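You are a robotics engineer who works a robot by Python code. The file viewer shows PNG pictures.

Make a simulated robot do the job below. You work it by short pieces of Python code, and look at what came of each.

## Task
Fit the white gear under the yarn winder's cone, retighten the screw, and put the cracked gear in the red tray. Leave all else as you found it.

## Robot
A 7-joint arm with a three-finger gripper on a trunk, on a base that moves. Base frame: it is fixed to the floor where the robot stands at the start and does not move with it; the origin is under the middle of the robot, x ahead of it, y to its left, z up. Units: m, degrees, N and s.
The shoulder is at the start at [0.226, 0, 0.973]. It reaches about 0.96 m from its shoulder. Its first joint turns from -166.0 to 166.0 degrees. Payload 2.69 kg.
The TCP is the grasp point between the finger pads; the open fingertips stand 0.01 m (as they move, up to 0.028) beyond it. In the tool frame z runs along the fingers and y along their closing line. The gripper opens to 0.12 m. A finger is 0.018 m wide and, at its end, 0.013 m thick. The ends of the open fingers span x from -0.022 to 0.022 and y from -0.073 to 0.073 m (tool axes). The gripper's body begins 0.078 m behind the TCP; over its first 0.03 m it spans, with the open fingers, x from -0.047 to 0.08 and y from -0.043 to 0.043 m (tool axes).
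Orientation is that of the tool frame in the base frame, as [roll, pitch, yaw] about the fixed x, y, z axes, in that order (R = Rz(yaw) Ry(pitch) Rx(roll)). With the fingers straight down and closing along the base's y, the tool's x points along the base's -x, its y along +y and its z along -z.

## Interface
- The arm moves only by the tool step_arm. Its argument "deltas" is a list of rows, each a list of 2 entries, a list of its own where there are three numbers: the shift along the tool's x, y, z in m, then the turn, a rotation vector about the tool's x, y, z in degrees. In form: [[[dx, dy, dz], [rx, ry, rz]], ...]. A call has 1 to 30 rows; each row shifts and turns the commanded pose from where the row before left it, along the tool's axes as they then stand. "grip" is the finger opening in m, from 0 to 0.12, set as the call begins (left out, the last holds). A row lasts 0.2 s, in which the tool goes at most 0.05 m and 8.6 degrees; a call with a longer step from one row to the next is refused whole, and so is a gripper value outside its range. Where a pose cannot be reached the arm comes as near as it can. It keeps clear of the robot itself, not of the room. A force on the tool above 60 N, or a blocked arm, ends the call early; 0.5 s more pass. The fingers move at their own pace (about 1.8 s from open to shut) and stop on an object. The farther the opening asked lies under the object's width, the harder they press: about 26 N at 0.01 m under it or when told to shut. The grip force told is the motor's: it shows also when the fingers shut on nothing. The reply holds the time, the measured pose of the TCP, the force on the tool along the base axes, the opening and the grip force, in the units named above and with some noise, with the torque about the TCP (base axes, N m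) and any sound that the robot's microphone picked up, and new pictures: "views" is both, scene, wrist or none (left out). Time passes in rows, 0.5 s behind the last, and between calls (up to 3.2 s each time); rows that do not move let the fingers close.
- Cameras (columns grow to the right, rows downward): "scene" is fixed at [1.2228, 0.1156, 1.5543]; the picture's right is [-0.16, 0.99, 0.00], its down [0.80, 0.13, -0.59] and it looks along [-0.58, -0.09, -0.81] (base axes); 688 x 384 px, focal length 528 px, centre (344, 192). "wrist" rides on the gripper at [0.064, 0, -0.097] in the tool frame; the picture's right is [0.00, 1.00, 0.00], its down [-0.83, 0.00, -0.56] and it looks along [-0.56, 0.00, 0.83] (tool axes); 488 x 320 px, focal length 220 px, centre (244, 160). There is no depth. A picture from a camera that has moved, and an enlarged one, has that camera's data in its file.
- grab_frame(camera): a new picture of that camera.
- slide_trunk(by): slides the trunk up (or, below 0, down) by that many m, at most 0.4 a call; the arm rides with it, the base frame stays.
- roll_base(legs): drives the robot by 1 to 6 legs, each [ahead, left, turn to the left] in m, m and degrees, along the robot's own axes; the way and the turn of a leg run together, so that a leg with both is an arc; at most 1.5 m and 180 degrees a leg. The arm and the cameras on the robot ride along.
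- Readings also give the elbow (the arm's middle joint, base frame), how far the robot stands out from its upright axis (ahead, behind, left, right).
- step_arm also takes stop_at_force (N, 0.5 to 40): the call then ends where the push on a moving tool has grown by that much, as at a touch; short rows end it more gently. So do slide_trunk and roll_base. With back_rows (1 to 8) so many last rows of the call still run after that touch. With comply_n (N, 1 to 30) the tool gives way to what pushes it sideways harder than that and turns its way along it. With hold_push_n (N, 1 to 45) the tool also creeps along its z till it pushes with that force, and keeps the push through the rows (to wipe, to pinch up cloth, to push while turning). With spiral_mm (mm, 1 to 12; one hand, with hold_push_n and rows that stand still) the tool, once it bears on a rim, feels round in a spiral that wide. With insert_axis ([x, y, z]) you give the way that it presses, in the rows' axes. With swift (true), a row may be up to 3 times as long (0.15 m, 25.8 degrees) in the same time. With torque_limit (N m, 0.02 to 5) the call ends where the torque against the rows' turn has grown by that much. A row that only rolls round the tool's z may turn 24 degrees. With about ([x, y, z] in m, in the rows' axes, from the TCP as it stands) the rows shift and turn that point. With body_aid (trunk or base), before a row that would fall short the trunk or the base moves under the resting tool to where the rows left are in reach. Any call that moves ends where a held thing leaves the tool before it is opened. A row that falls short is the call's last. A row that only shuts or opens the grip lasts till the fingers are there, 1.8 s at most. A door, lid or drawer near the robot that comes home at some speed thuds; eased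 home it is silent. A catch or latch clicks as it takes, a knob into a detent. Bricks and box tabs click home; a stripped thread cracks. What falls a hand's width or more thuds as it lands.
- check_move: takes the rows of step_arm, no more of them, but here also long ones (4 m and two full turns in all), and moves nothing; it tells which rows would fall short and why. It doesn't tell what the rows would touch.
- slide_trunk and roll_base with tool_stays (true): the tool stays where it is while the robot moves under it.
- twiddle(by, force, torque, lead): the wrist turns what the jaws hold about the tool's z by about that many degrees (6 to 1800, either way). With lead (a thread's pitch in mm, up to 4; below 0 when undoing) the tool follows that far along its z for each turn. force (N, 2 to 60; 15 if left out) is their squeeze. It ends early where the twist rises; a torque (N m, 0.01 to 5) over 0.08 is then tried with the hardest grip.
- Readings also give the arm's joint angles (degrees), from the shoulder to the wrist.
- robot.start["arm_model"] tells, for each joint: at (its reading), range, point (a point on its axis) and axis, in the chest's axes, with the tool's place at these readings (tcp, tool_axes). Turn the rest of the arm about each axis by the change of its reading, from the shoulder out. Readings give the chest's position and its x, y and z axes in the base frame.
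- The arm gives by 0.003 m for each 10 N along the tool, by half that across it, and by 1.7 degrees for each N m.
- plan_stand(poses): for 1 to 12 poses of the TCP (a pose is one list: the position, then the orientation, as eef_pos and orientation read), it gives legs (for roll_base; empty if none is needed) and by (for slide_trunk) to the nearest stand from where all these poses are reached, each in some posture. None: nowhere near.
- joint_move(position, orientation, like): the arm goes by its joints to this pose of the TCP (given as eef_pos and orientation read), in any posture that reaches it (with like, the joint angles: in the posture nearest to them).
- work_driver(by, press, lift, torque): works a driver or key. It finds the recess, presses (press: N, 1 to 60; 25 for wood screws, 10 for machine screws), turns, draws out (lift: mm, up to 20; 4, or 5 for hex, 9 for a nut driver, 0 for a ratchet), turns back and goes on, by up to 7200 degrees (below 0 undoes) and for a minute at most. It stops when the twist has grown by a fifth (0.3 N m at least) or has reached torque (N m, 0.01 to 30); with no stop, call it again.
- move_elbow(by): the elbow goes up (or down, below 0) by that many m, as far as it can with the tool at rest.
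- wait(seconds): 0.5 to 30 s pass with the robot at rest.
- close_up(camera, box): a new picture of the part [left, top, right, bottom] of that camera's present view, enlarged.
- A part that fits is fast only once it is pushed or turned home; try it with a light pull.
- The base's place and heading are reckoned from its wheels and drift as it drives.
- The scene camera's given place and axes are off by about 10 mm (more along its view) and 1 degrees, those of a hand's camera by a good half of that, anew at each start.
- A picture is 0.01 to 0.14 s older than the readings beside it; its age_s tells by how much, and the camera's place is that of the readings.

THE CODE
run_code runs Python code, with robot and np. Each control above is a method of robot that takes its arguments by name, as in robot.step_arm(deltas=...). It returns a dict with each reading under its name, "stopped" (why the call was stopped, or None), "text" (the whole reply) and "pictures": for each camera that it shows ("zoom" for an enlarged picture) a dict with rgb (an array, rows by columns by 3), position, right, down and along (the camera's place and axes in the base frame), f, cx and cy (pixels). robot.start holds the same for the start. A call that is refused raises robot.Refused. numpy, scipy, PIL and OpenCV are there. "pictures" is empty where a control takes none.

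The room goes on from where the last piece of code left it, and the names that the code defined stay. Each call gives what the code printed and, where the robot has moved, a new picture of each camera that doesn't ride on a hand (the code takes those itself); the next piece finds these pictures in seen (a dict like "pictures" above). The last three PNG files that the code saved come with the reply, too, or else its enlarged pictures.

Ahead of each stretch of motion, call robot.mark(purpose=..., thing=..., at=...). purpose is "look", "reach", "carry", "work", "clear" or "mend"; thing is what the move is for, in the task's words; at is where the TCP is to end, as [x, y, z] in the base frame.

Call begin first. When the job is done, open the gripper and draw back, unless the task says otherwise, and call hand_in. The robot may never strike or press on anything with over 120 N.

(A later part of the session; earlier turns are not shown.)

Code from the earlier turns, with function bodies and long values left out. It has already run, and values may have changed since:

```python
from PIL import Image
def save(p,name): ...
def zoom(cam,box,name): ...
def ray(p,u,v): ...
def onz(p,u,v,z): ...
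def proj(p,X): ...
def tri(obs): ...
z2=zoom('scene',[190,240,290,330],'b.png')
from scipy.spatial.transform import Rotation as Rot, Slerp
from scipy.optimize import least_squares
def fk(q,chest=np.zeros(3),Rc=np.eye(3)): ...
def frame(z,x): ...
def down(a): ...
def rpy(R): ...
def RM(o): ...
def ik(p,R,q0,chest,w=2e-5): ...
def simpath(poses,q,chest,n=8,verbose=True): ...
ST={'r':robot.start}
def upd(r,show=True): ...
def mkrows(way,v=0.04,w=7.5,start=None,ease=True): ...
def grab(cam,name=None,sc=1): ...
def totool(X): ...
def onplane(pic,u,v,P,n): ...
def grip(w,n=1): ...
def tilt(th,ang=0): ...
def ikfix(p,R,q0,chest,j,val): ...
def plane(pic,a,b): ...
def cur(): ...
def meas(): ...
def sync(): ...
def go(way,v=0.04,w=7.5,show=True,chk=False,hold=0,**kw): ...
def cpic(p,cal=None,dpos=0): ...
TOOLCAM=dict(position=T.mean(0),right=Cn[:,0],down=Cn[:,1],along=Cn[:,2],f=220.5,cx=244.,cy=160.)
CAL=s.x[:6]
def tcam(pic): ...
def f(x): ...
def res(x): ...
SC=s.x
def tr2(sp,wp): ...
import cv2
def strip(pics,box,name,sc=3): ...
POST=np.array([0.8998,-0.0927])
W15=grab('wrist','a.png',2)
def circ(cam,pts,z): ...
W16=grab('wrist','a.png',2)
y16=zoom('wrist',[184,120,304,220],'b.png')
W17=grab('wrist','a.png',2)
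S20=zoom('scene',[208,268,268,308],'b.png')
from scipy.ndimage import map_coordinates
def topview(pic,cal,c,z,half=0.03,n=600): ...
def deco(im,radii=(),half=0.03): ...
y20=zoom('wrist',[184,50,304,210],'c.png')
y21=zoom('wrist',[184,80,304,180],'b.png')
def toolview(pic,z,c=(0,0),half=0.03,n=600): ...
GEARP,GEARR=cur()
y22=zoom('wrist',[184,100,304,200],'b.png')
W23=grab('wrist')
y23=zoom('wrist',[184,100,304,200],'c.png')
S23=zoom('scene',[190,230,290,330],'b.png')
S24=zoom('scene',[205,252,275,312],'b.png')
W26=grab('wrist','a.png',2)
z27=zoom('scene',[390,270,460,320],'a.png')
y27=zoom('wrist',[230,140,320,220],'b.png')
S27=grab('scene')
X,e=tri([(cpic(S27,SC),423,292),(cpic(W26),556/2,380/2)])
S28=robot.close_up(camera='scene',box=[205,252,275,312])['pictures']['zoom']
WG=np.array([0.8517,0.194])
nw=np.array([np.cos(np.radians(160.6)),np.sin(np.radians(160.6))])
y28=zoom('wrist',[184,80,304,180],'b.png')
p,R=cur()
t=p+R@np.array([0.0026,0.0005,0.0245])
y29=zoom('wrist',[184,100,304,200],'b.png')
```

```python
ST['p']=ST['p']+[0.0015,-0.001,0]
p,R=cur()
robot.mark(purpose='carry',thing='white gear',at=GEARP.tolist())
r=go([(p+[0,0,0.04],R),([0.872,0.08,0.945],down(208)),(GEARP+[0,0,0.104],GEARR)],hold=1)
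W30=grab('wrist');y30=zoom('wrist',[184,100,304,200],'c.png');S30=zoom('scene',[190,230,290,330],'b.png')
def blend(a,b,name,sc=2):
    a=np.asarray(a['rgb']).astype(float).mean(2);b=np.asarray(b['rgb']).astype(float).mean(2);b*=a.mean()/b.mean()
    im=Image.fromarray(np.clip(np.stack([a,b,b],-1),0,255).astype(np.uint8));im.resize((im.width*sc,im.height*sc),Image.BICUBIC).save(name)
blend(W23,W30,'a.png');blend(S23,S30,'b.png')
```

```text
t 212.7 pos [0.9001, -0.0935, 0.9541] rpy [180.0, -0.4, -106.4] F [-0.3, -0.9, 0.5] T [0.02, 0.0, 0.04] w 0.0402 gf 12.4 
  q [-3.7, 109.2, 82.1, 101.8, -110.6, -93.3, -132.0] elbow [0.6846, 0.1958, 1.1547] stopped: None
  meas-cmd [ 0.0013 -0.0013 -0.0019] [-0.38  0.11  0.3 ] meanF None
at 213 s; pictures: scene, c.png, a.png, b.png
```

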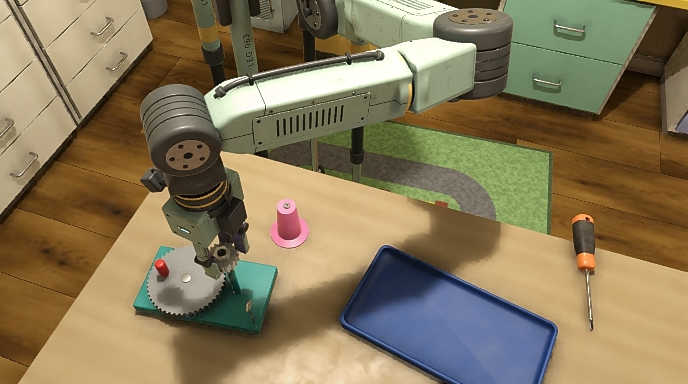

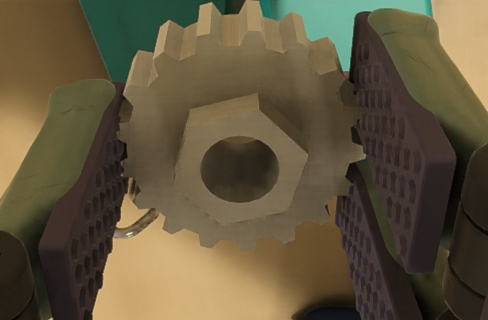

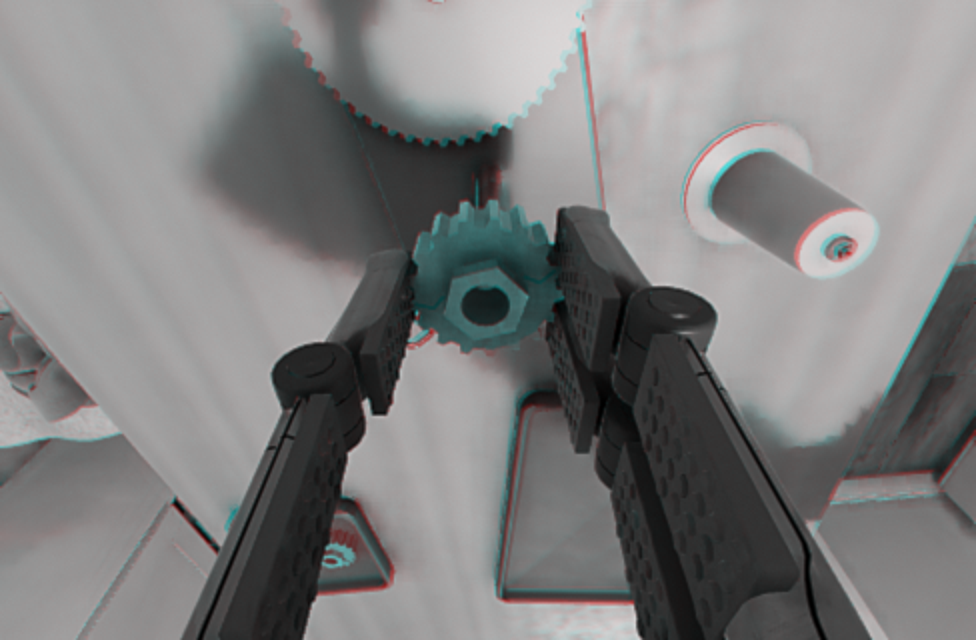

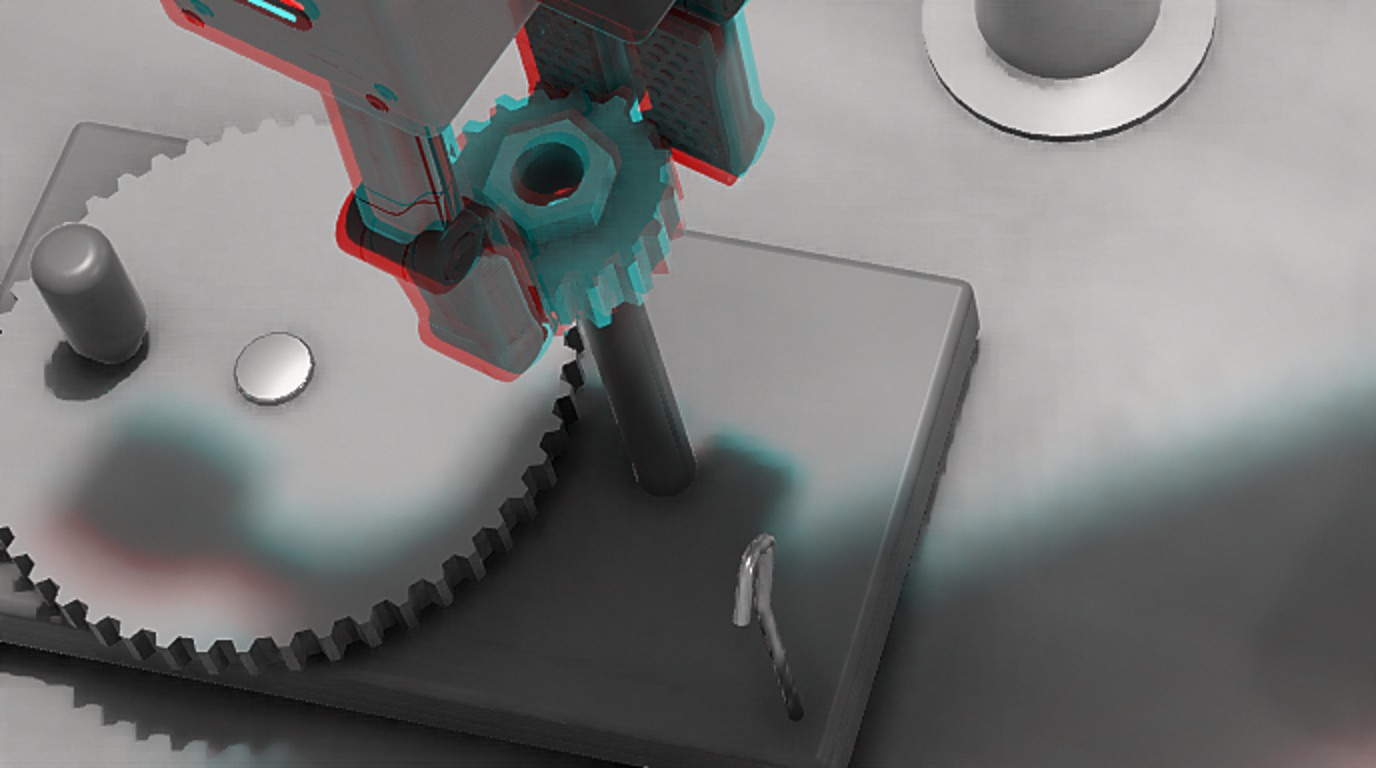

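```python
def gray(p): return cv2.GaussianBlur(np.asarray(p['rgb']).astype(np.float32),(0,0),0.7)
def track(pa,pb,u,v,h=8,s=6,guess=(0,0),up=8):
    A=cv2.getRectSubPix(np.asarray(pa['rgb']).astype(np.uint8),(2*h,2*h),(float(u)-.5,float(v)-.5));B=cv2.getRectSubPix(np.asarray(pb['rgb']).astype(np.uint8),(2*(h+s),2*(h+s)),(float(u+guess[0])-.5,float(v+guess[1])-.5))
    A=cv2.resize(A,None,fx=up,fy=up,interpolation=cv2.INTER_CUBIC);B=cv2.resize(B,None,fx=up,fy=up,interpolation=cv2.INTER_CUBIC)
    m=cv2.matchTemplate(B,A,cv2.TM_CCOEFF_NORMED);_,mx,_,loc=cv2.minMaxLoc(m)
    return np.array([u+guess[0]+loc[0]/up-s,v+guess[1]+loc[1]/up-s]),mx
def relpose(Wa,Wb,pts,sc=None):
    # shift of the TCP from picture a to b
    ca=cpic(Wa);cb=cpic(Wb);tc=cpic(TOOLCAM);Ct=np.column_stack([tc['right'],tc['down'],tc['along']])
    Ra=np.column_stack([ca['right'],ca['down'],ca['along']])@Ct.T;Rb=np.column_stack([cb['right'],cb['down'],cb['along']])@Ct.T
    pa=ca['position']-Ra@tc['position'];ob=[]
    for u,v,z in pts:
        uv,m=track(Wa,Wb,u,v)
        if m>0.85: ob.append((onz(ca,u,v,z),uv))
    so=[]
    if sc:
        for u,v,z in sc[2]:
            uv,m=track(sc[0],sc[1],u,v,h=14,s=14,up=4)
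            if m>0.8: so.append((Ra.T@(onz(cpic(sc[0],SC),u,v,z)-pa),uv))
    def f(d):
        c=dict(cb);c['position']=pa+d+Rb@tc['position']
        return np.concatenate([(proj(c,X)-uv)/0.15 for X,uv in ob]+[(proj(cpic(sc[1],SC),pa+d+Rb@X)-uv)/0.5 for X,uv in so])
    s=least_squares(f,np.zeros(3),loss='soft_l1',x_scale=1e-3)
    print('n',len(ob),len(so),'rms',np.sqrt(np.mean(s.fun**2)).round(2),'dp',s.x,'drot',Rot.from_matrix(Rb@Ra.T).as_rotvec(degrees=True))
    return s.x,Ra,Rb
P23=[(u/2,v/2,z) for u,v,z in [(310,60,.831),(360,115,.831),(420,138,.831),(480,135,.831),(530,105,.831),(565,55,.831),(840,248,.88),(805,235,.876),(865,225,.876),(700,160,.803),(760,128,.803),(508,595,.818),(385,585,.818)]]
dp,Ra,Rb=relpose(W23,W30,P23)
dp,Ra,Rb=relpose(W23,W30,P23,(S23,S30,[(228,122,0.99),(240,160,0.945),(192,46,1.04),(345,50,0.95)]))
print('gear offset',dp+Rb@[-0.0006,0,0.025]-Ra@[0,0,0.025])
```

```text
n 13 0 rms 2.57 dp [ 0.0022 -0.001   0.0001] drot [-0.4549  0.1748  0.0217]
n 13 3 rms 2.37 dp [ 0.0022 -0.001   0.0002] drot [-0.4549  0.1748  0.0217]
gear offset [ 0.0023 -0.0006  0.0002]
at 213 s; pictures: none, as the robot has not moved
```

```python
ST['p']=GEARP+[0,0,0.104]+np.array([0.0023,-0.0006,0.0002]);ST['R']=Rot.from_rotvec([-0.4,0.12,0],degrees=True).as_matrix()@GEARR
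o=np.array([-0.0004,0.0001,0])
r=go([(GEARP+o+[0,0,0.096],GEARR)],v=0.01)
r=go([(GEARP+o+[0,0,-0.003],GEARR)],v=0.005,stop_at_force=3.5)
W31=grab('wrist','a.png',2);y31=zoom('wrist',[184,100,304,200],'b.png');S31=zoom('scene',[190,230,290,330],'c.png')
```

```text
t 213.3 pos [0.8984, -0.0928, 0.9463] rpy [179.8, 0.2, -106.5] F [0.5, -0.3, 0.1] T [-0.02, 0.01, -0.01] w 0.0402 gf 12.7 
  q [-3.9, 108.8, 82.8, 102.6, -109.9, -92.9, -132.4] elbow [0.6836, 0.1981, 1.1507] stopped: None
  meas-cmd [ 0.     -0.0007 -0.0017] [0.25 0.13 0.2 ] meanF None
t 215.7 pos [0.8959, -0.0913, 0.9172] rpy [179.8, 0.2, -106.6] F [0.6, -0.8, 0.2] T [0.02, 0.0, -0.01] w 0.0402 gf 12.9 
  q [-4.1, 106.3, 84.9, 104.5, -107.0, -91.0, -133.3] elbow [0.6901, 0.2009, 1.1383] stopped: stopped in row 9: the force on the tool changed by as much as was asked; the commanded pose now lies on the row's line, as far along as the tool got
at 216 s; pictures: scene, a.png, b.png, c.png
```

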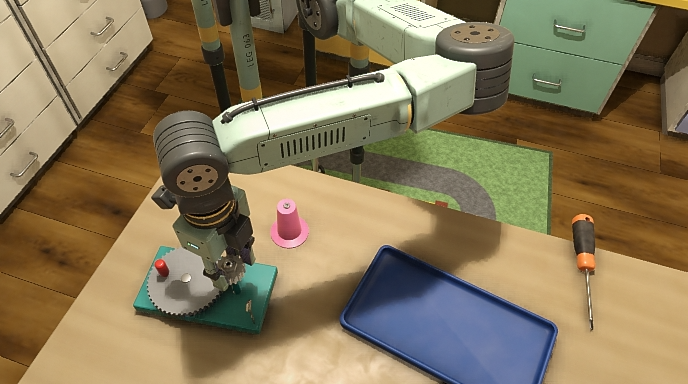

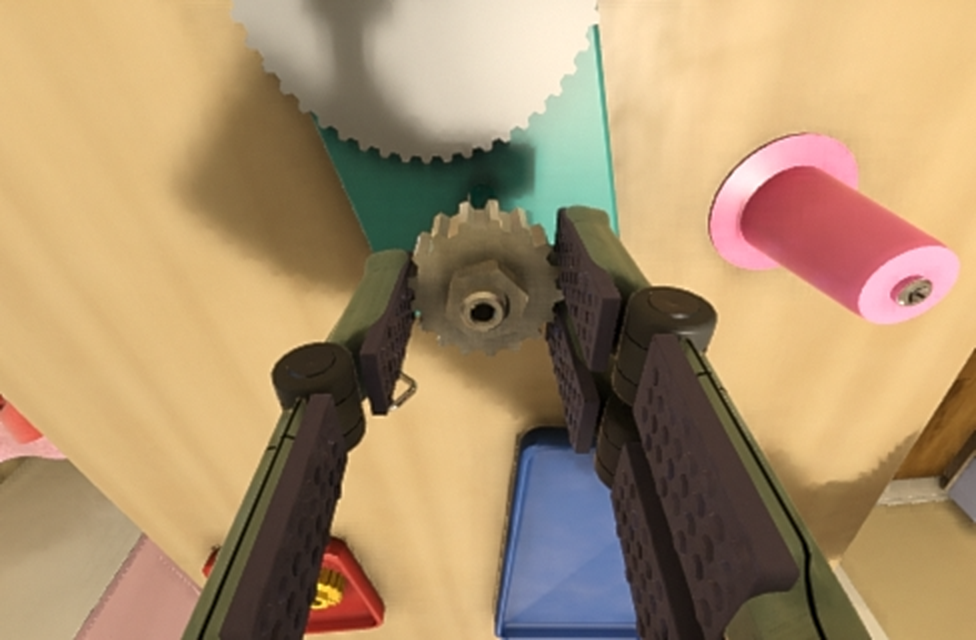

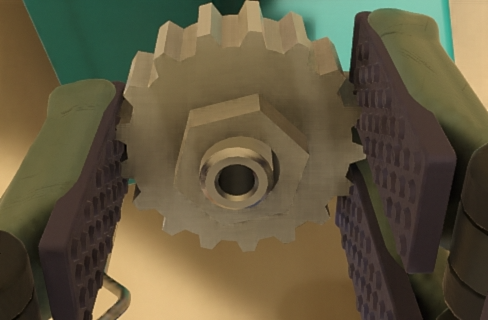

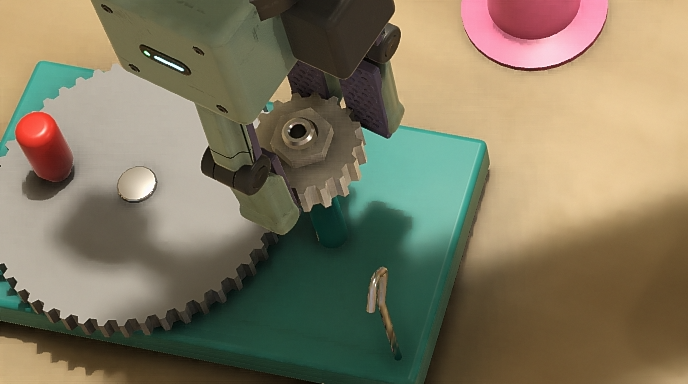

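```python
p,R=cur();o=R@np.array([0,-0.0007,0])
r=go([(p+o+[0,0,-0.004],R),(p+o+[0,0,-0.070],R)],v=0.005,stop_at_force=5)
W32=grab('wrist','a.png',2);y32=zoom('wrist',[184,100,304,200],'b.png');blend(y22,y32,'c.png')
```

```text
t 216.8 pos [0.8961, -0.0916, 0.9169] rpy [179.8, 0.2, -106.6] F [-0.3, 0.1, -0.6] T [0.01, -0.03, 0.0] w 0.0402 gf 12.2 
  q [-4.0, 106.1, 84.9, 104.5, -106.9, -91.1, -133.3] elbow [0.6872, 0.2017, 1.1372] stopped: stopped in row 3: the force on the tool changed by as much as was asked; the commanded pose now lies on the row's line, as far along as the tool got
at 217 s; pictures: scene, a.png, b.png, c.png
```

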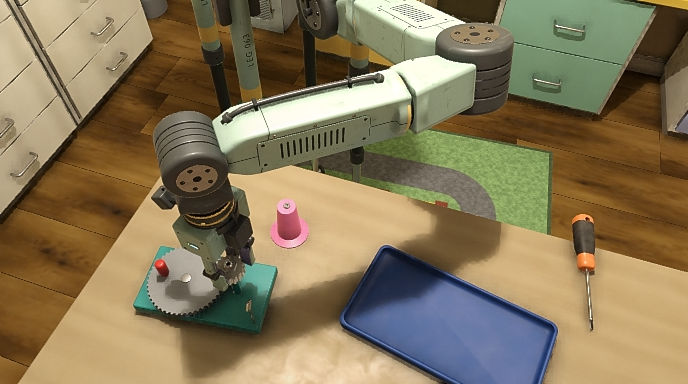

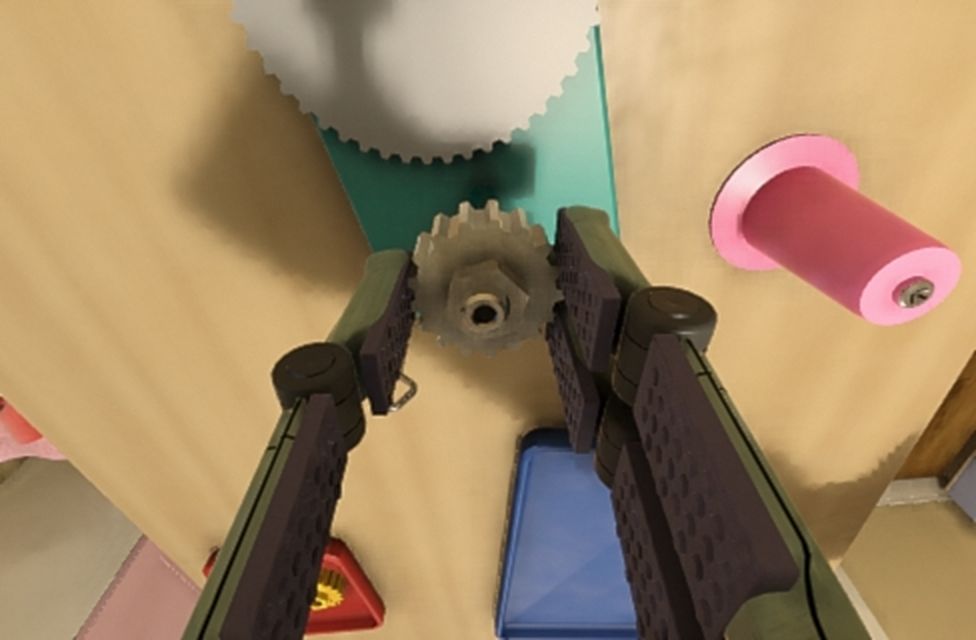

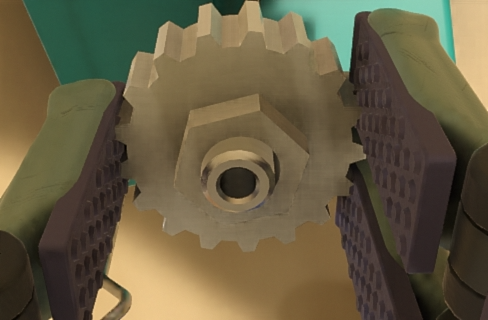

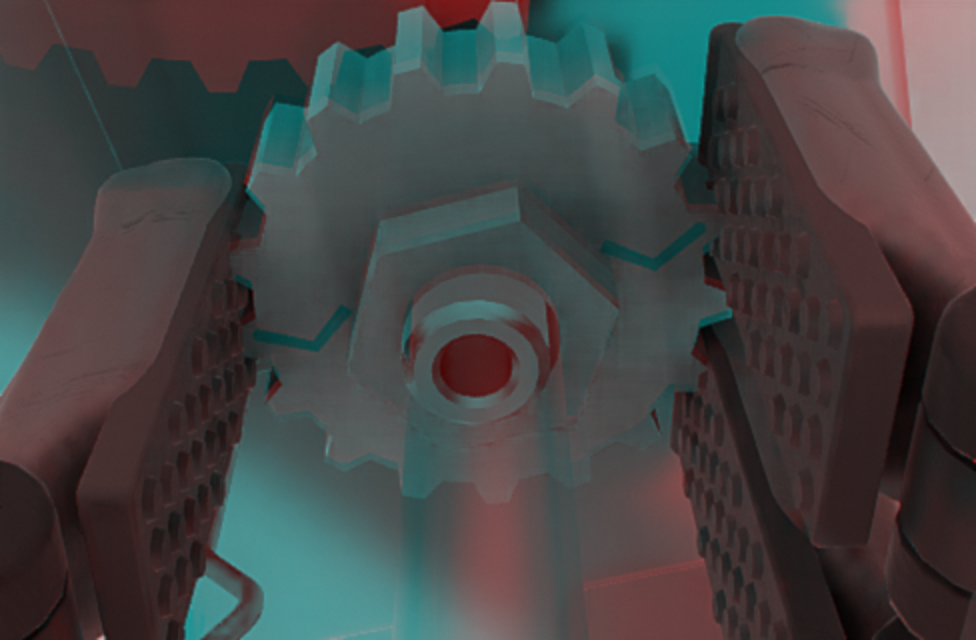

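```python
y33=zoom('wrist',[219,134,267,170],'a.png')
S33=zoom('scene',[205,250,260,290],'b.png')
print('bore',circ(tcam(y30),[(201,169),(279.5,169),(240,136),(240,202.5)],0.009))
print('bore y',circ(tcam(y23),[(201.5,166),(280,166),(240,132.5),(240,199.5)],0.009))
for zz in (0.003,0.004,0.005,0.006): print(zz,onz(tcam(y32),237.5,183,zz))
print(r['text'])
P21=[(u/2,v/2,z) for u,v,z in [(310,60,.831)]]
```

```text
bore (array([0.0009, 0.0002]), 0.006436618782449491)
bore y (array([0.0015, 0.0003]), 0.006431519194424913)
0.003 [ 0.0024 -0.0003  0.003 ]
0.004 [ 0.0017 -0.0003  0.004 ]
0.005 [ 0.0011 -0.0003  0.005 ]
0.006 [ 0.0004 -0.0003  0.006 ]
t: 216.8
eef_pos: [0.8961, -0.0916, 0.9169]
orientation: [179.8, 0.2, -106.6]
wrist_force: [-0.3, 0.1, -0.6]
ft_torque: [0.01, -0.03, 0.0]
gripper_width: 0.0402
grasp_force: 12.2
joint angles: [-4.0, 106.1, 84.9, 104.5, -106.9, -91.1, -133.3]
elbow: [0.6872, 0.2017, 1.1372]
joints allow a turn about the tool's z of: [300.0, -40.0]
trunk travel left (down, up): [-0.611, 0.003]
robot x, y, heading: [0.254, -0.1702, 41.4]
stands out: [0.638, 0.306, 0.306, 0.426]
chest position: [0.3461, -0.0846, 1.0331]
chest axes: [[0.7497, 0.6618, 0.0], [-0.6618, 0.7497, 0.0001], [0.0, 0.0, 1.0]]
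stopped in row 3: the force on the tool changed by as much as was asked; the commanded pose now lies on the row's line, as far along as the tool got
at 217 s; pictures: a.png, b.png
```

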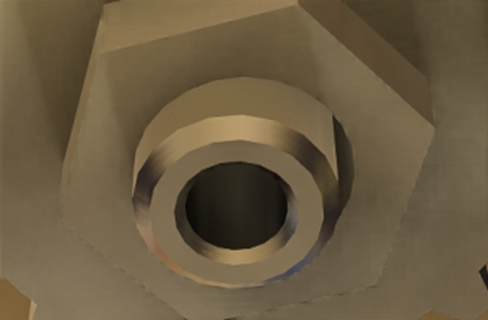

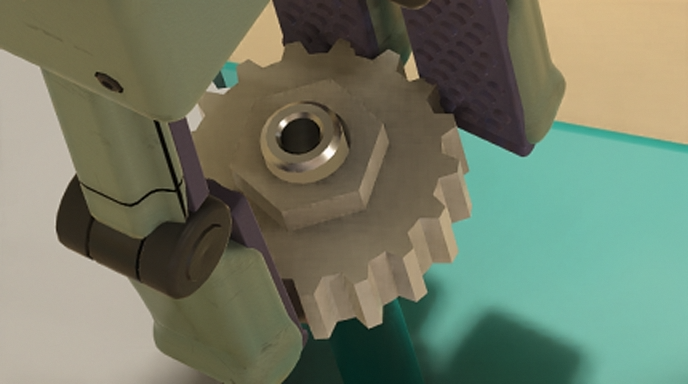

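```python
p,R=cur();o=R@np.array([0.0003,-0.0006,0])
robot.mark(purpose='carry',thing='white gear',at=GEARP.tolist())
r=go([(p+o+[0,0,0.001],R)],hold=1)
y34=zoom('wrist',[219,134,267,170],'c.png')
r=go([(p+o+[0,0,-0.070],R)],v=0.005,stop_at_force=5)
W32=grab('wrist','a.png',2);y32=zoom('wrist',[184,100,304,200],'b.png')
```

```text
t 217.2 pos [0.8962, -0.091, 0.9182] rpy [179.8, 0.2, -106.6] F [0.0, -0.7, -0.2] T [0.0, 0.01, 0.03] w 0.0402 gf 13.1 
  q [-4.0, 106.2, 84.7, 104.4, -107.0, -91.3, -133.3] elbow [0.6876, 0.2014, 1.1375] stopped: None
  meas-cmd [-0.0004  0.0011  0.0003] [0. 0. 0.] meanF None
t 220.9 pos [0.8971, -0.092, 0.8509] rpy [179.8, 0.2, -106.6] F [-1.1, 2.1, 0.3] T [0.01, 0.02, 0.03] w 0.0402 gf 12.9 
  q [-3.7, 101.7, 90.6, 106.8, -101.1, -86.4, -134.7] elbow [0.6943, 0.2058, 1.1069] stopped: stopped in row 16: the force on the tool changed by as much as was asked; the commanded pose now lies on the row's line, as far along as the tool got
at 221 s; pictures: scene, c.png, a.png, b.png
```

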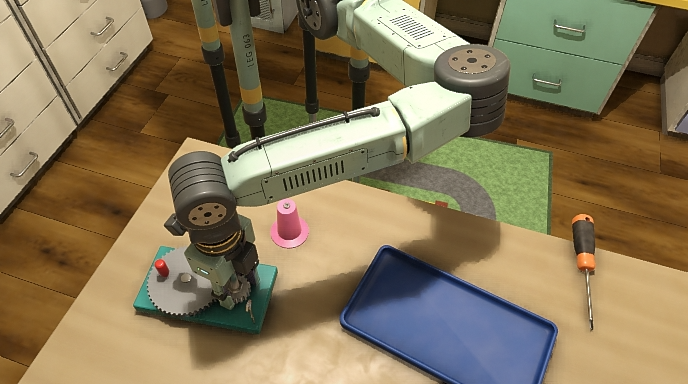

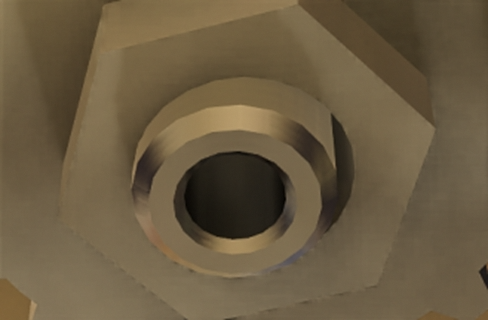

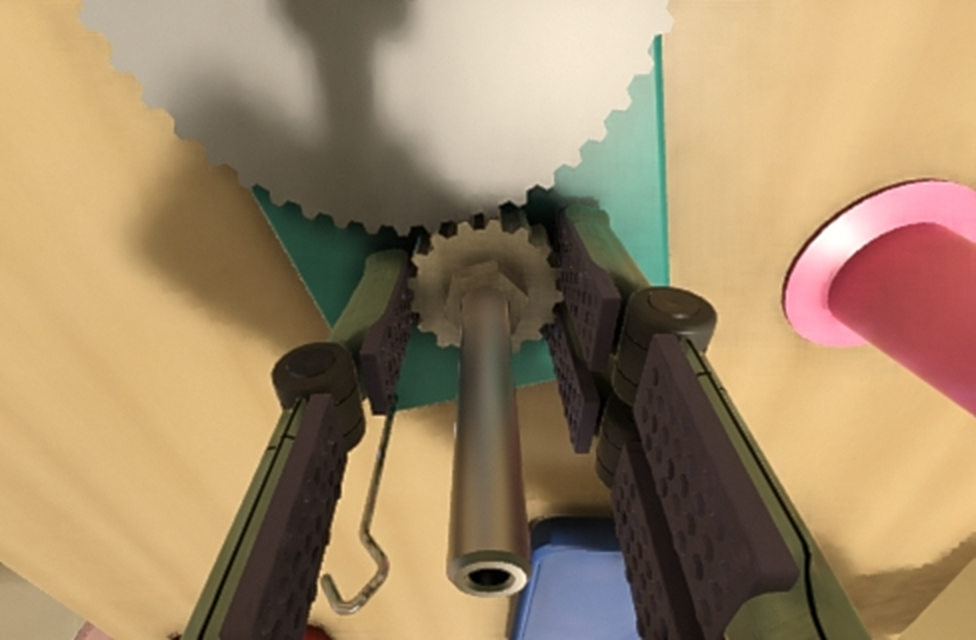

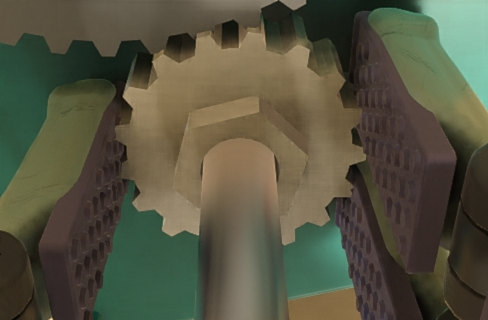

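```python
ST['p']=np.array([0.8977,-0.0921,0.851])
robot.mark(purpose='clear',thing='white gear',at=[0.898,-0.092,0.945])
r=grip(0.056)
y35=zoom('wrist',[184,100,304,200],'c.png')
p,R=cur()
robot.mark(purpose='reach',thing='cone',at=[0.765,-0.04,0.849])
r=go([(p+[0,0,0.088],R),([0.835,-0.067,0.955],down(240)),([0.7652,-0.040,0.922],down(224.6)),([0.7652,-0.040,0.869],down(224.6))],v=0.03)
W36=grab('wrist');y36=zoom('wrist',[184,50,304,210],'a.png');blend(y20,y36,'a.png')
S36=zoom('scene',[208,268,268,308],'b.png')
Image.fromarray(np.hstack([deco(topview(S20,SC,POST,0.834),(0.0217,)),deco(topview(S36,SC,POST,0.834),(0.0217,))])).save('b.png')
```

```text
t 221.9 pos [0.8985, -0.0928, 0.8528] rpy [179.7, 0.2, -106.6] F [-0.3, -0.4, 0.3] T [-0.02, 0.01, 0.0] w 0.056 gf 0.0 
  q [-3.6, 101.7, 90.6, 106.6, -101.1, -86.4, -134.5] elbow [0.6927, 0.2025, 1.1037] stopped: None
t 224.9 pos [0.7649, -0.0393, 0.8684] rpy [-179.8, 0.1, -135.6] F [0.1, 0.2, 0.1] T [0.02, -0.01, 0.03] w 0.056 gf 0.0 
  q [-22.8, 98.3, 81.1, 133.0, -102.0, -90.8, -113.9] elbow [0.6067, 0.2862, 1.0921] stopped: None
  meas-cmd [-0.0003  0.0007 -0.0006] [-0.07 -0.21 -0.2 ] meanF None
at 225 s; pictures: scene, c.png, a.png, b.png
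```

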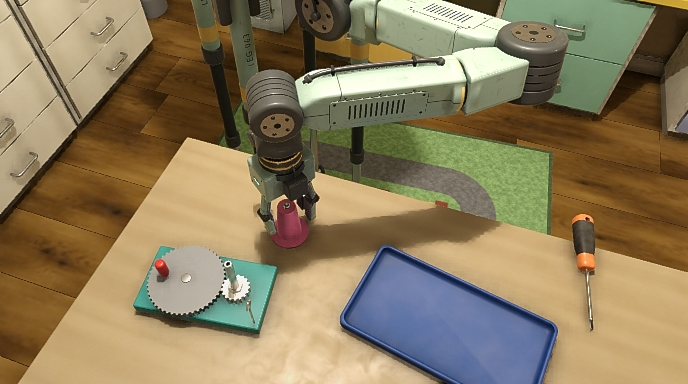

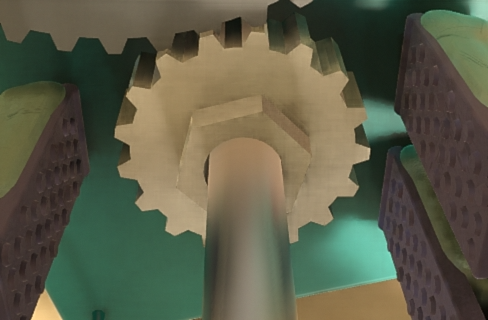

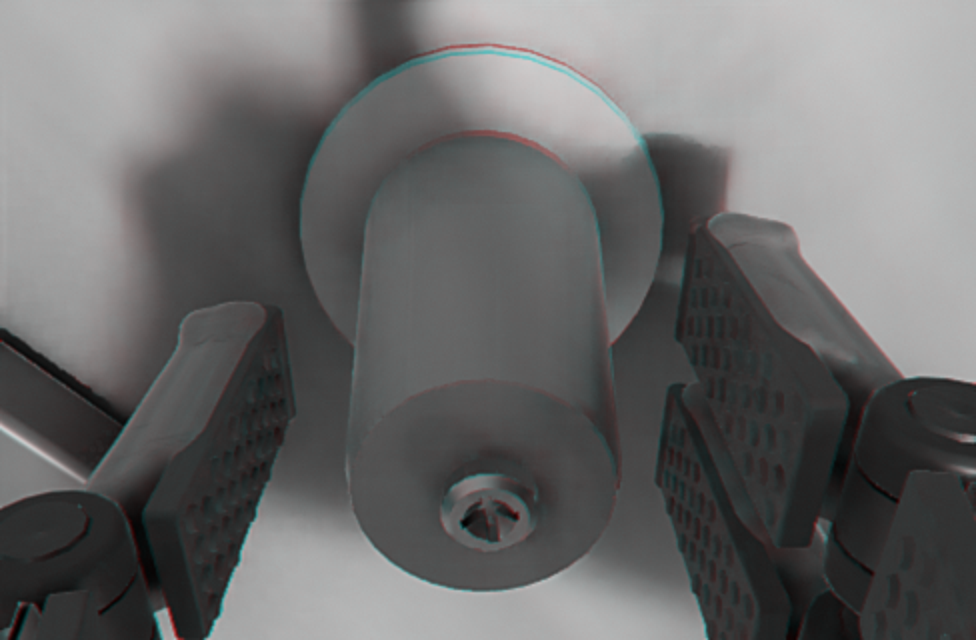

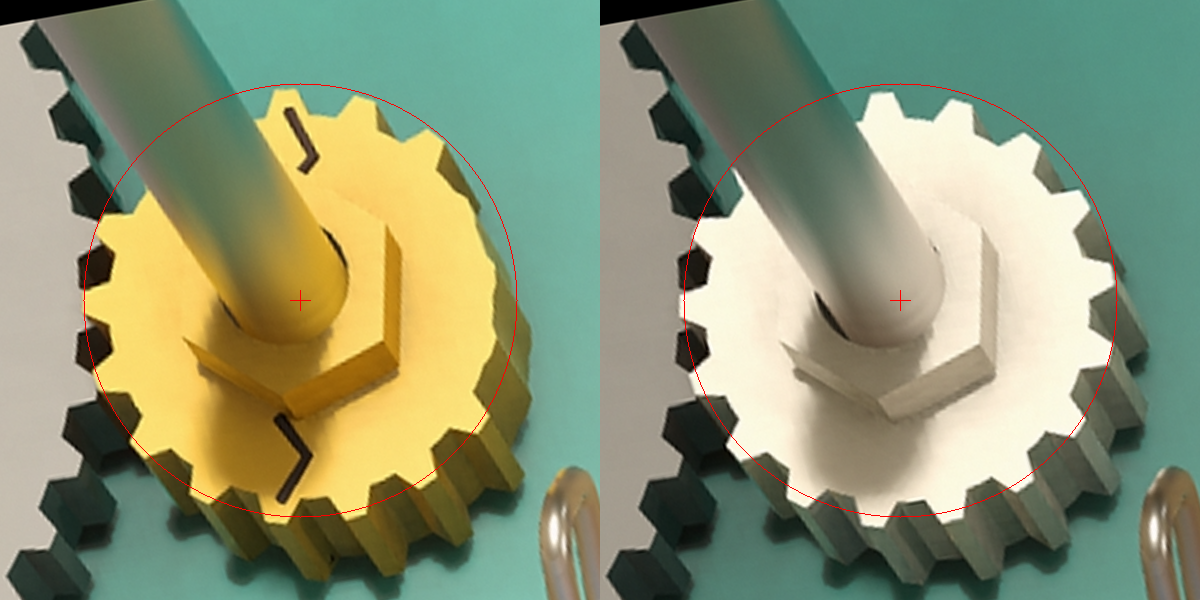

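```python
fl=[(301/2,220/2),(663/2,220/2),(482/2,46/2),(345/2,333/2),(620/2,333/2)]
tp=[(349/2,480/2),(618/2,480/2),(483/2,380/2),(483/2,591/2)]
for zz in (0.064,0.066,0.068): print(zz,circ(tcam(y36),fl,zz),circ(tcam(y36),tp,zz-0.075))
fl16=[(394/2,212/2),(575/2,205/2),(484/2,123/2),(404/2,248/2)]
tp16=[(133,155),(346,155),(240,77),(240,245)]
for zz in (0.064,0.066,0.068): print('ref',zz,circ(tcam(W16),fl16,zz),circ(tcam(y16),tp16,zz-0.075))
```

```text
0.064 (array([0.0027, 0.0003]), 0.032572153991681264) (array([0.003 , 0.0001]), 0.01478737252540159)
0.066 (array([0.0019, 0.0003]), 0.033000402691208165) (array([0.0015, 0.0001]), 0.015170872743879267)
0.068 (array([0.0011, 0.0004]), 0.033428651390735024) (array([-0.0001,  0.0001]), 0.015554372962356936)
ref 0.064 (array([0.0029, 0.0002]), 0.032487604584942) (array([ 0.0036, -0.    ]), 0.01460724853616671)
ref 0.066 (array([0.0021, 0.0002]), 0.03291474165477771) (array([ 0.0021, -0.    ]), 0.01498607736430063)
ref 0.068 (array([0.0013, 0.0002]), 0.03334187872461346) (array([0.0005, 0.    ]), 0.015364906192434549)
at 225 s; pictures: none, as the robot has not moved
```

```python
p,R=cur();t=p+R@np.array([0.0009,0.0001,0.018])
r=go([(t,R)],v=0.015,grip=0.049)
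ya=zoom('wrist',[174,55,314,235],'c.png')
r=grip(0.028,2)
y37=zoom('wrist',[174,55,314,235],'c.png')
robot.mark(purpose='carry',thing='cone',at=[0.899,-0.091,0.887])
p,R=cur()
hov=np.array([0.8995,-0.0905,0.887+0.074+0.012])+R@np.array([0.0014,0,0])
r=go([(p+[0.004,-0.001,0.05],R),([0.815,-0.058,0.968],R),(hov,R)],v=0.03,hold=1)
W38=grab('wrist','a.png',2);y38=zoom('wrist',[174,55,314,235],'c.png');S38=zoom('scene',[190,230,290,330],'b.png')
strip([ya,y37,y38],(120,0,370,320),'c.png',2)
```

```text
t 225.7 pos [0.7659, -0.0422, 0.8504] rpy [-179.9, 0.1, -135.6] F [-0.4, 0.8, -1.3] T [0.01, -0.01, 0.02] w 0.0491 gf 0.0 
  q [-22.4, 97.1, 83.6, 133.6, -99.4, -89.7, -114.5] elbow [0.6092, 0.2868, 1.084] stopped: None
  meas-cmd [ 0.0014 -0.0016 -0.0006] [-0.   -0.14 -0.2 ] meanF None
t 226.7 pos [0.766, -0.0422, 0.8505] rpy [-179.8, 0.1, -135.6] F [-0.1, -0.4, -0.5] T [0.02, -0.01, -0.02] w 0.0391 gf 25.2 
  q [-22.4, 97.1, 83.6, 133.5, -99.4, -89.7, -114.5] elbow [0.6099, 0.2869, 1.0838] stopped: None
t 229.1 pos [0.8994, -0.0903, 0.9754] rpy [-179.8, 0.1, -135.6] F [0.0, 0.0, -0.6] T [0.03, 0.0, 0.0] w 0.0391 gf 25.6 
  q [-3.2, 106.3, 77.0, 100.9, -108.6, -99.2, -104.1] elbow [0.6892, 0.1971, 1.1444] stopped: None
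  meas-cmd [0.0009 0.0012 0.0024] [-0.07 -0.21 -0.2 ] meanF None
at 229 s; pictures: scene, a.png, b.png, c.png
```

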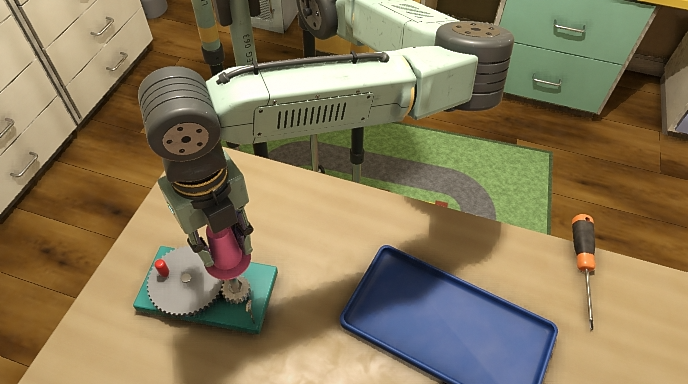

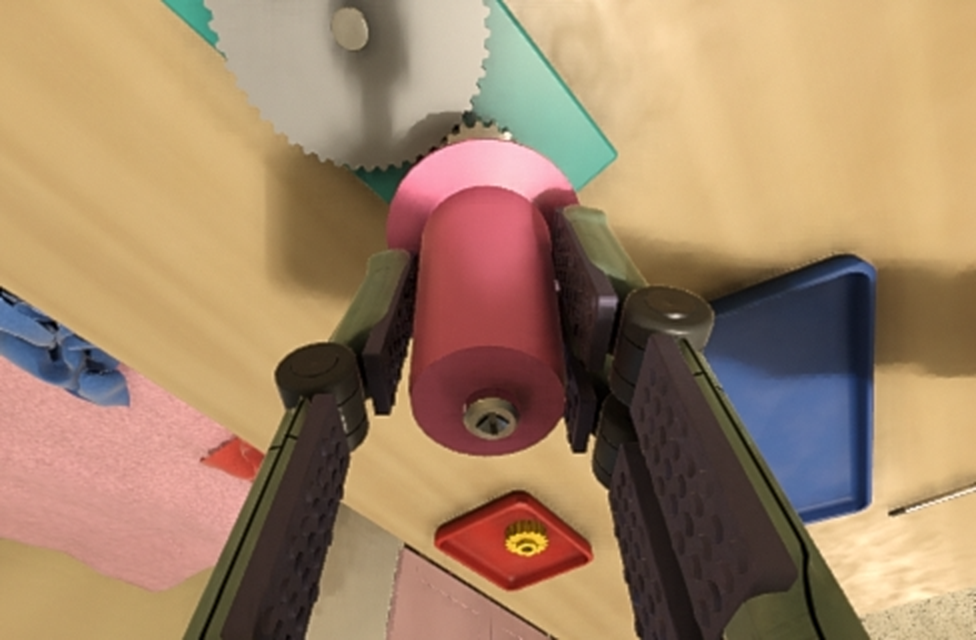

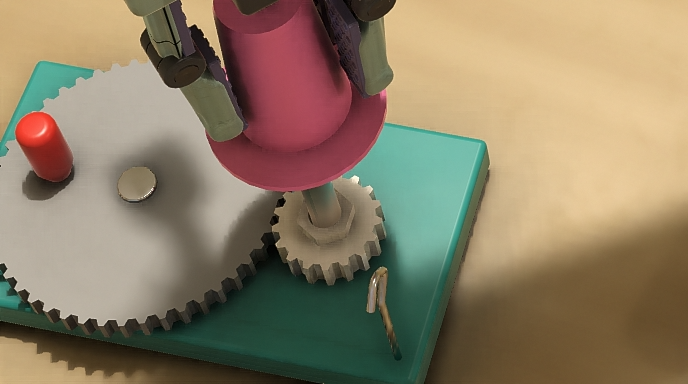

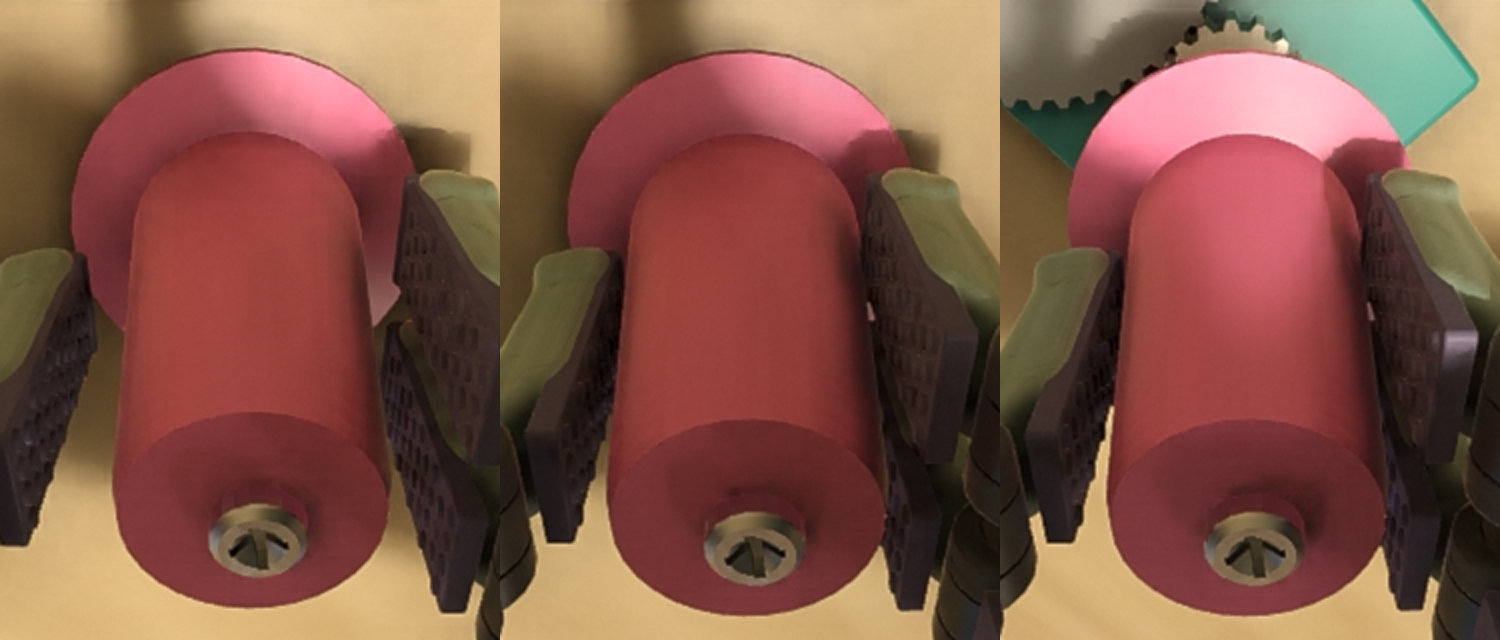

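```python
def edgefit(pic,cam,z,c0,r0,angs,sr=0.0025):
    img=cv2.GaussianBlur(np.asarray(pic['rgb']).astype(np.float32),(0,0),0.8);f=(img[...,0]-img[...,1])/(img.sum(2)+1)+(img[...,2]-img[...,1])/(img.sum(2)+1)
    c=np.array(c0,float)
    for it in range(3):
        P=[]
        for a in np.radians(angs):
            rs=np.linspace(r0-sr,r0+sr,61);pts=c+rs[:,None]*[np.cos(a),np.sin(a)]
            uv=np.array([proj(cam,[x,y_,z]) for x,y_ in pts])-.5
            g=-np.gradient(map_coordinates(f,[uv[:,1],uv[:,0]],order=3));i=np.argmax(g)
            lo,hi=max(0,i-6),i+7;w_=np.clip(g[lo:hi],0,None);P.append((pts[lo:hi]*w_[:,None]).sum(0)/(w_.sum()+1e-12))
        P=np.array(P);s=least_squares(lambda x:(np.linalg.norm(P-x[:2],axis=1)-x[2])/0.0002,np.r_[c,r0],loss='cauchy',x_scale=1e-3);c=s.x[:2]
    return s.x
print('seated scene',edgefit(z2,cpic(z2,SC),0.838,POST,0.033,np.arange(100,310,6)))
for zz in (0.924,0.926): print('now scene',zz,circ(cpic(S38,SC),[(206,137),(222,168),(290,188),(355,168),(383,128),(386,98)],zz))
print('flange tool',edgefit(y38,tcam(y38),0.0485,[0,0],0.033,np.arange(-95,50,5)))
for zz in (0.139,0.141):
    Image.fromarray(deco(toolview(y38,zz),(0.0218,))).save('a.png')
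    print('gear tool',zz,circ(tcam(y38),[(120+(u-1000)/2,v/2) for u,v in [(1176,47),(1190,32),(1208,24),(1230,21),(1251,24),(1270,32),(1285,45)]],zz))
def relpose2(Wa,Wb,pts):
    ca=cpic(Wa);cb=cpic(Wb);tc=cpic(TOOLCAM);Ct=np.column_stack([tc['right'],tc['down'],tc['along']])
    Ra=np.column_stack([ca['right'],ca['down'],ca['along']])@Ct.T;Rb=np.column_stack([cb['right'],cb['down'],cb['along']])@Ct.T
    pa=ca['position']-Ra@tc['position'];ob=[]
    for u,v,z in pts:
        X=onz(ca,u,v,z);uv,m=track(Wa,Wb,u,v,h=7,s=3,guess=proj(cb,X)-[u,v])
        if m>0.8: ob.append((X,uv))
    def f(d):
        c=dict(cb);c['position']=pa+d+Rb@tc['position']
        return np.concatenate([(proj(c,X)-uv)/0.2 for X,uv in ob])
    s=least_squares(f,cb['position']-ca['position'],loss='soft_l1',x_scale=1e-3);print('n',len(ob),'res',s.fun.round(1));return s.x,Ra,Rb
P15=[(u/2,v/2,z) for u,v,z in [(346,35,.832),(628,171,.817),(492,40,.831),(215,75,.831),(265,140,.831),(330,178,.831),(380,184,.831),(890,287,.818),(525,518,.818)]]
dp,Ra,Rb=relpose2(W15,W38,P15);print('dp',dp,'post in tool now',Rb.T@(Ra@[-0.002,0.0012,0.045]-dp))
P16=[(u/2,v/2,z) for u,v,z in [(319,29,.832),(648,184,.817),(495,40,.831),(200,120,.831),(265,178,.831),(340,202,.831),(935,308,.818),(525,550,.818)]]
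dp,Ra,Rb=relpose2(W17,W38,P16);print('dp',dp,'post in tool now',Rb.T@(Ra@[0.0019,0.0002,0.02]-dp))
```

```text
seated scene [ 0.901  -0.0923  0.0331]
now scene 0.924 (array([ 0.8999, -0.0909]), 0.03302955172606168)
now scene 0.926 (array([ 0.9009, -0.0902]), 0.03292842354257159)
flange tool [0.0018 0.0002 0.0326]
gear tool 0.139 (array([ 0.0015, -0.0027]), 0.020590416610882015)
gear tool 0.141 (array([ 0.001 , -0.0027]), 0.020771735770729115)
n 8 res [ 1.7  0.8  2.5 -0.3 -2.  -3.2  0.8  0.3  0.4 -0.1 -0.9  1.2 -1.6  0.2
 -6.1 -0.8]
dp [-0.0008  0.0028  0.0192] post in tool now [-0.0003 -0.0014  0.0642]
n 7 res [ 1.7  0.6  0.6 -0.2 -1.4  3.4  0.6  0.5 -0.7 -0.9  0.  -0.8 -4.8 -6.9]
dp [-0.0025  0.0011  0.0512] post in tool now [ 0.0011 -0.0023  0.0712]
at 229 s; pictures: a.png
```

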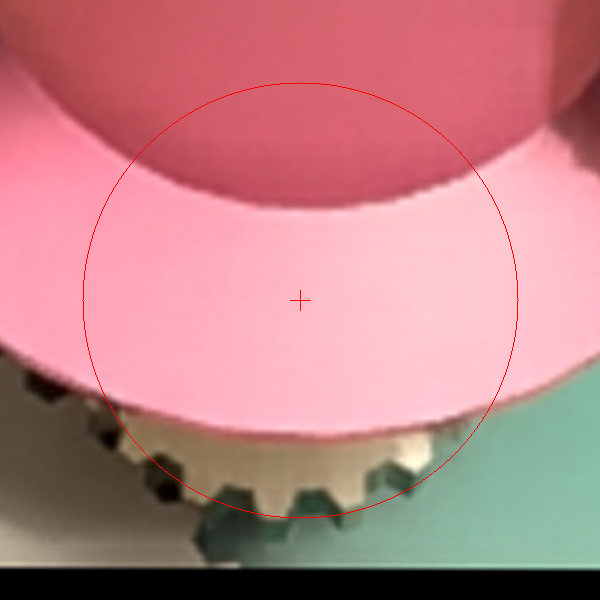

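```python
ST['p']=ST['p']+[0,0,0.002]
p,R=cur();o=R@np.array([0.0003,-0.002,0])
r=go([(p+o+[0,0,-0.008],R)],v=0.01)
r=go([(p+o+[0,0,-0.092],R)],v=0.005,stop_at_force=5)
W39=grab('wrist','a.png',2);y39=zoom('wrist',[174,55,314,235],'c.png');S39=zoom('scene',[190,240,290,330],'b.png')
strip([y38,y39],(120,0,370,320),'c.png',2)
```

```text
t 229.8 pos [0.8995, -0.0902, 0.9664] rpy [-179.9, 0.1, -135.6] F [-0.3, 1.5, 0.2] T [-0.02, -0.02, -0.04] w 0.0391 gf 25.5 
  q [-3.1, 106.5, 78.2, 101.0, -108.5, -97.9, -103.9] elbow [0.6892, 0.1934, 1.143] stopped: None
  meas-cmd [-0.0002  0.0029 -0.0006] [-0.   -0.14 -0.2 ] meanF None
t 234.1 pos [0.9003, -0.0914, 0.8878] rpy [-179.8, 0.1, -135.6] F [0.2, 0.6, 0.9] T [0.01, -0.01, 0.02] w 0.0391 gf 25.9 
  q [-3.7, 100.5, 84.6, 105.6, -101.4, -92.2, -105.6] elbow [0.6931, 0.2079, 1.1029] stopped: stopped in row 19: the force on the tool changed by as much as was asked; the commanded pose now lies on the row's line, as far along as the tool got
at 234 s; pictures: scene, a.png, b.png, c.png
```

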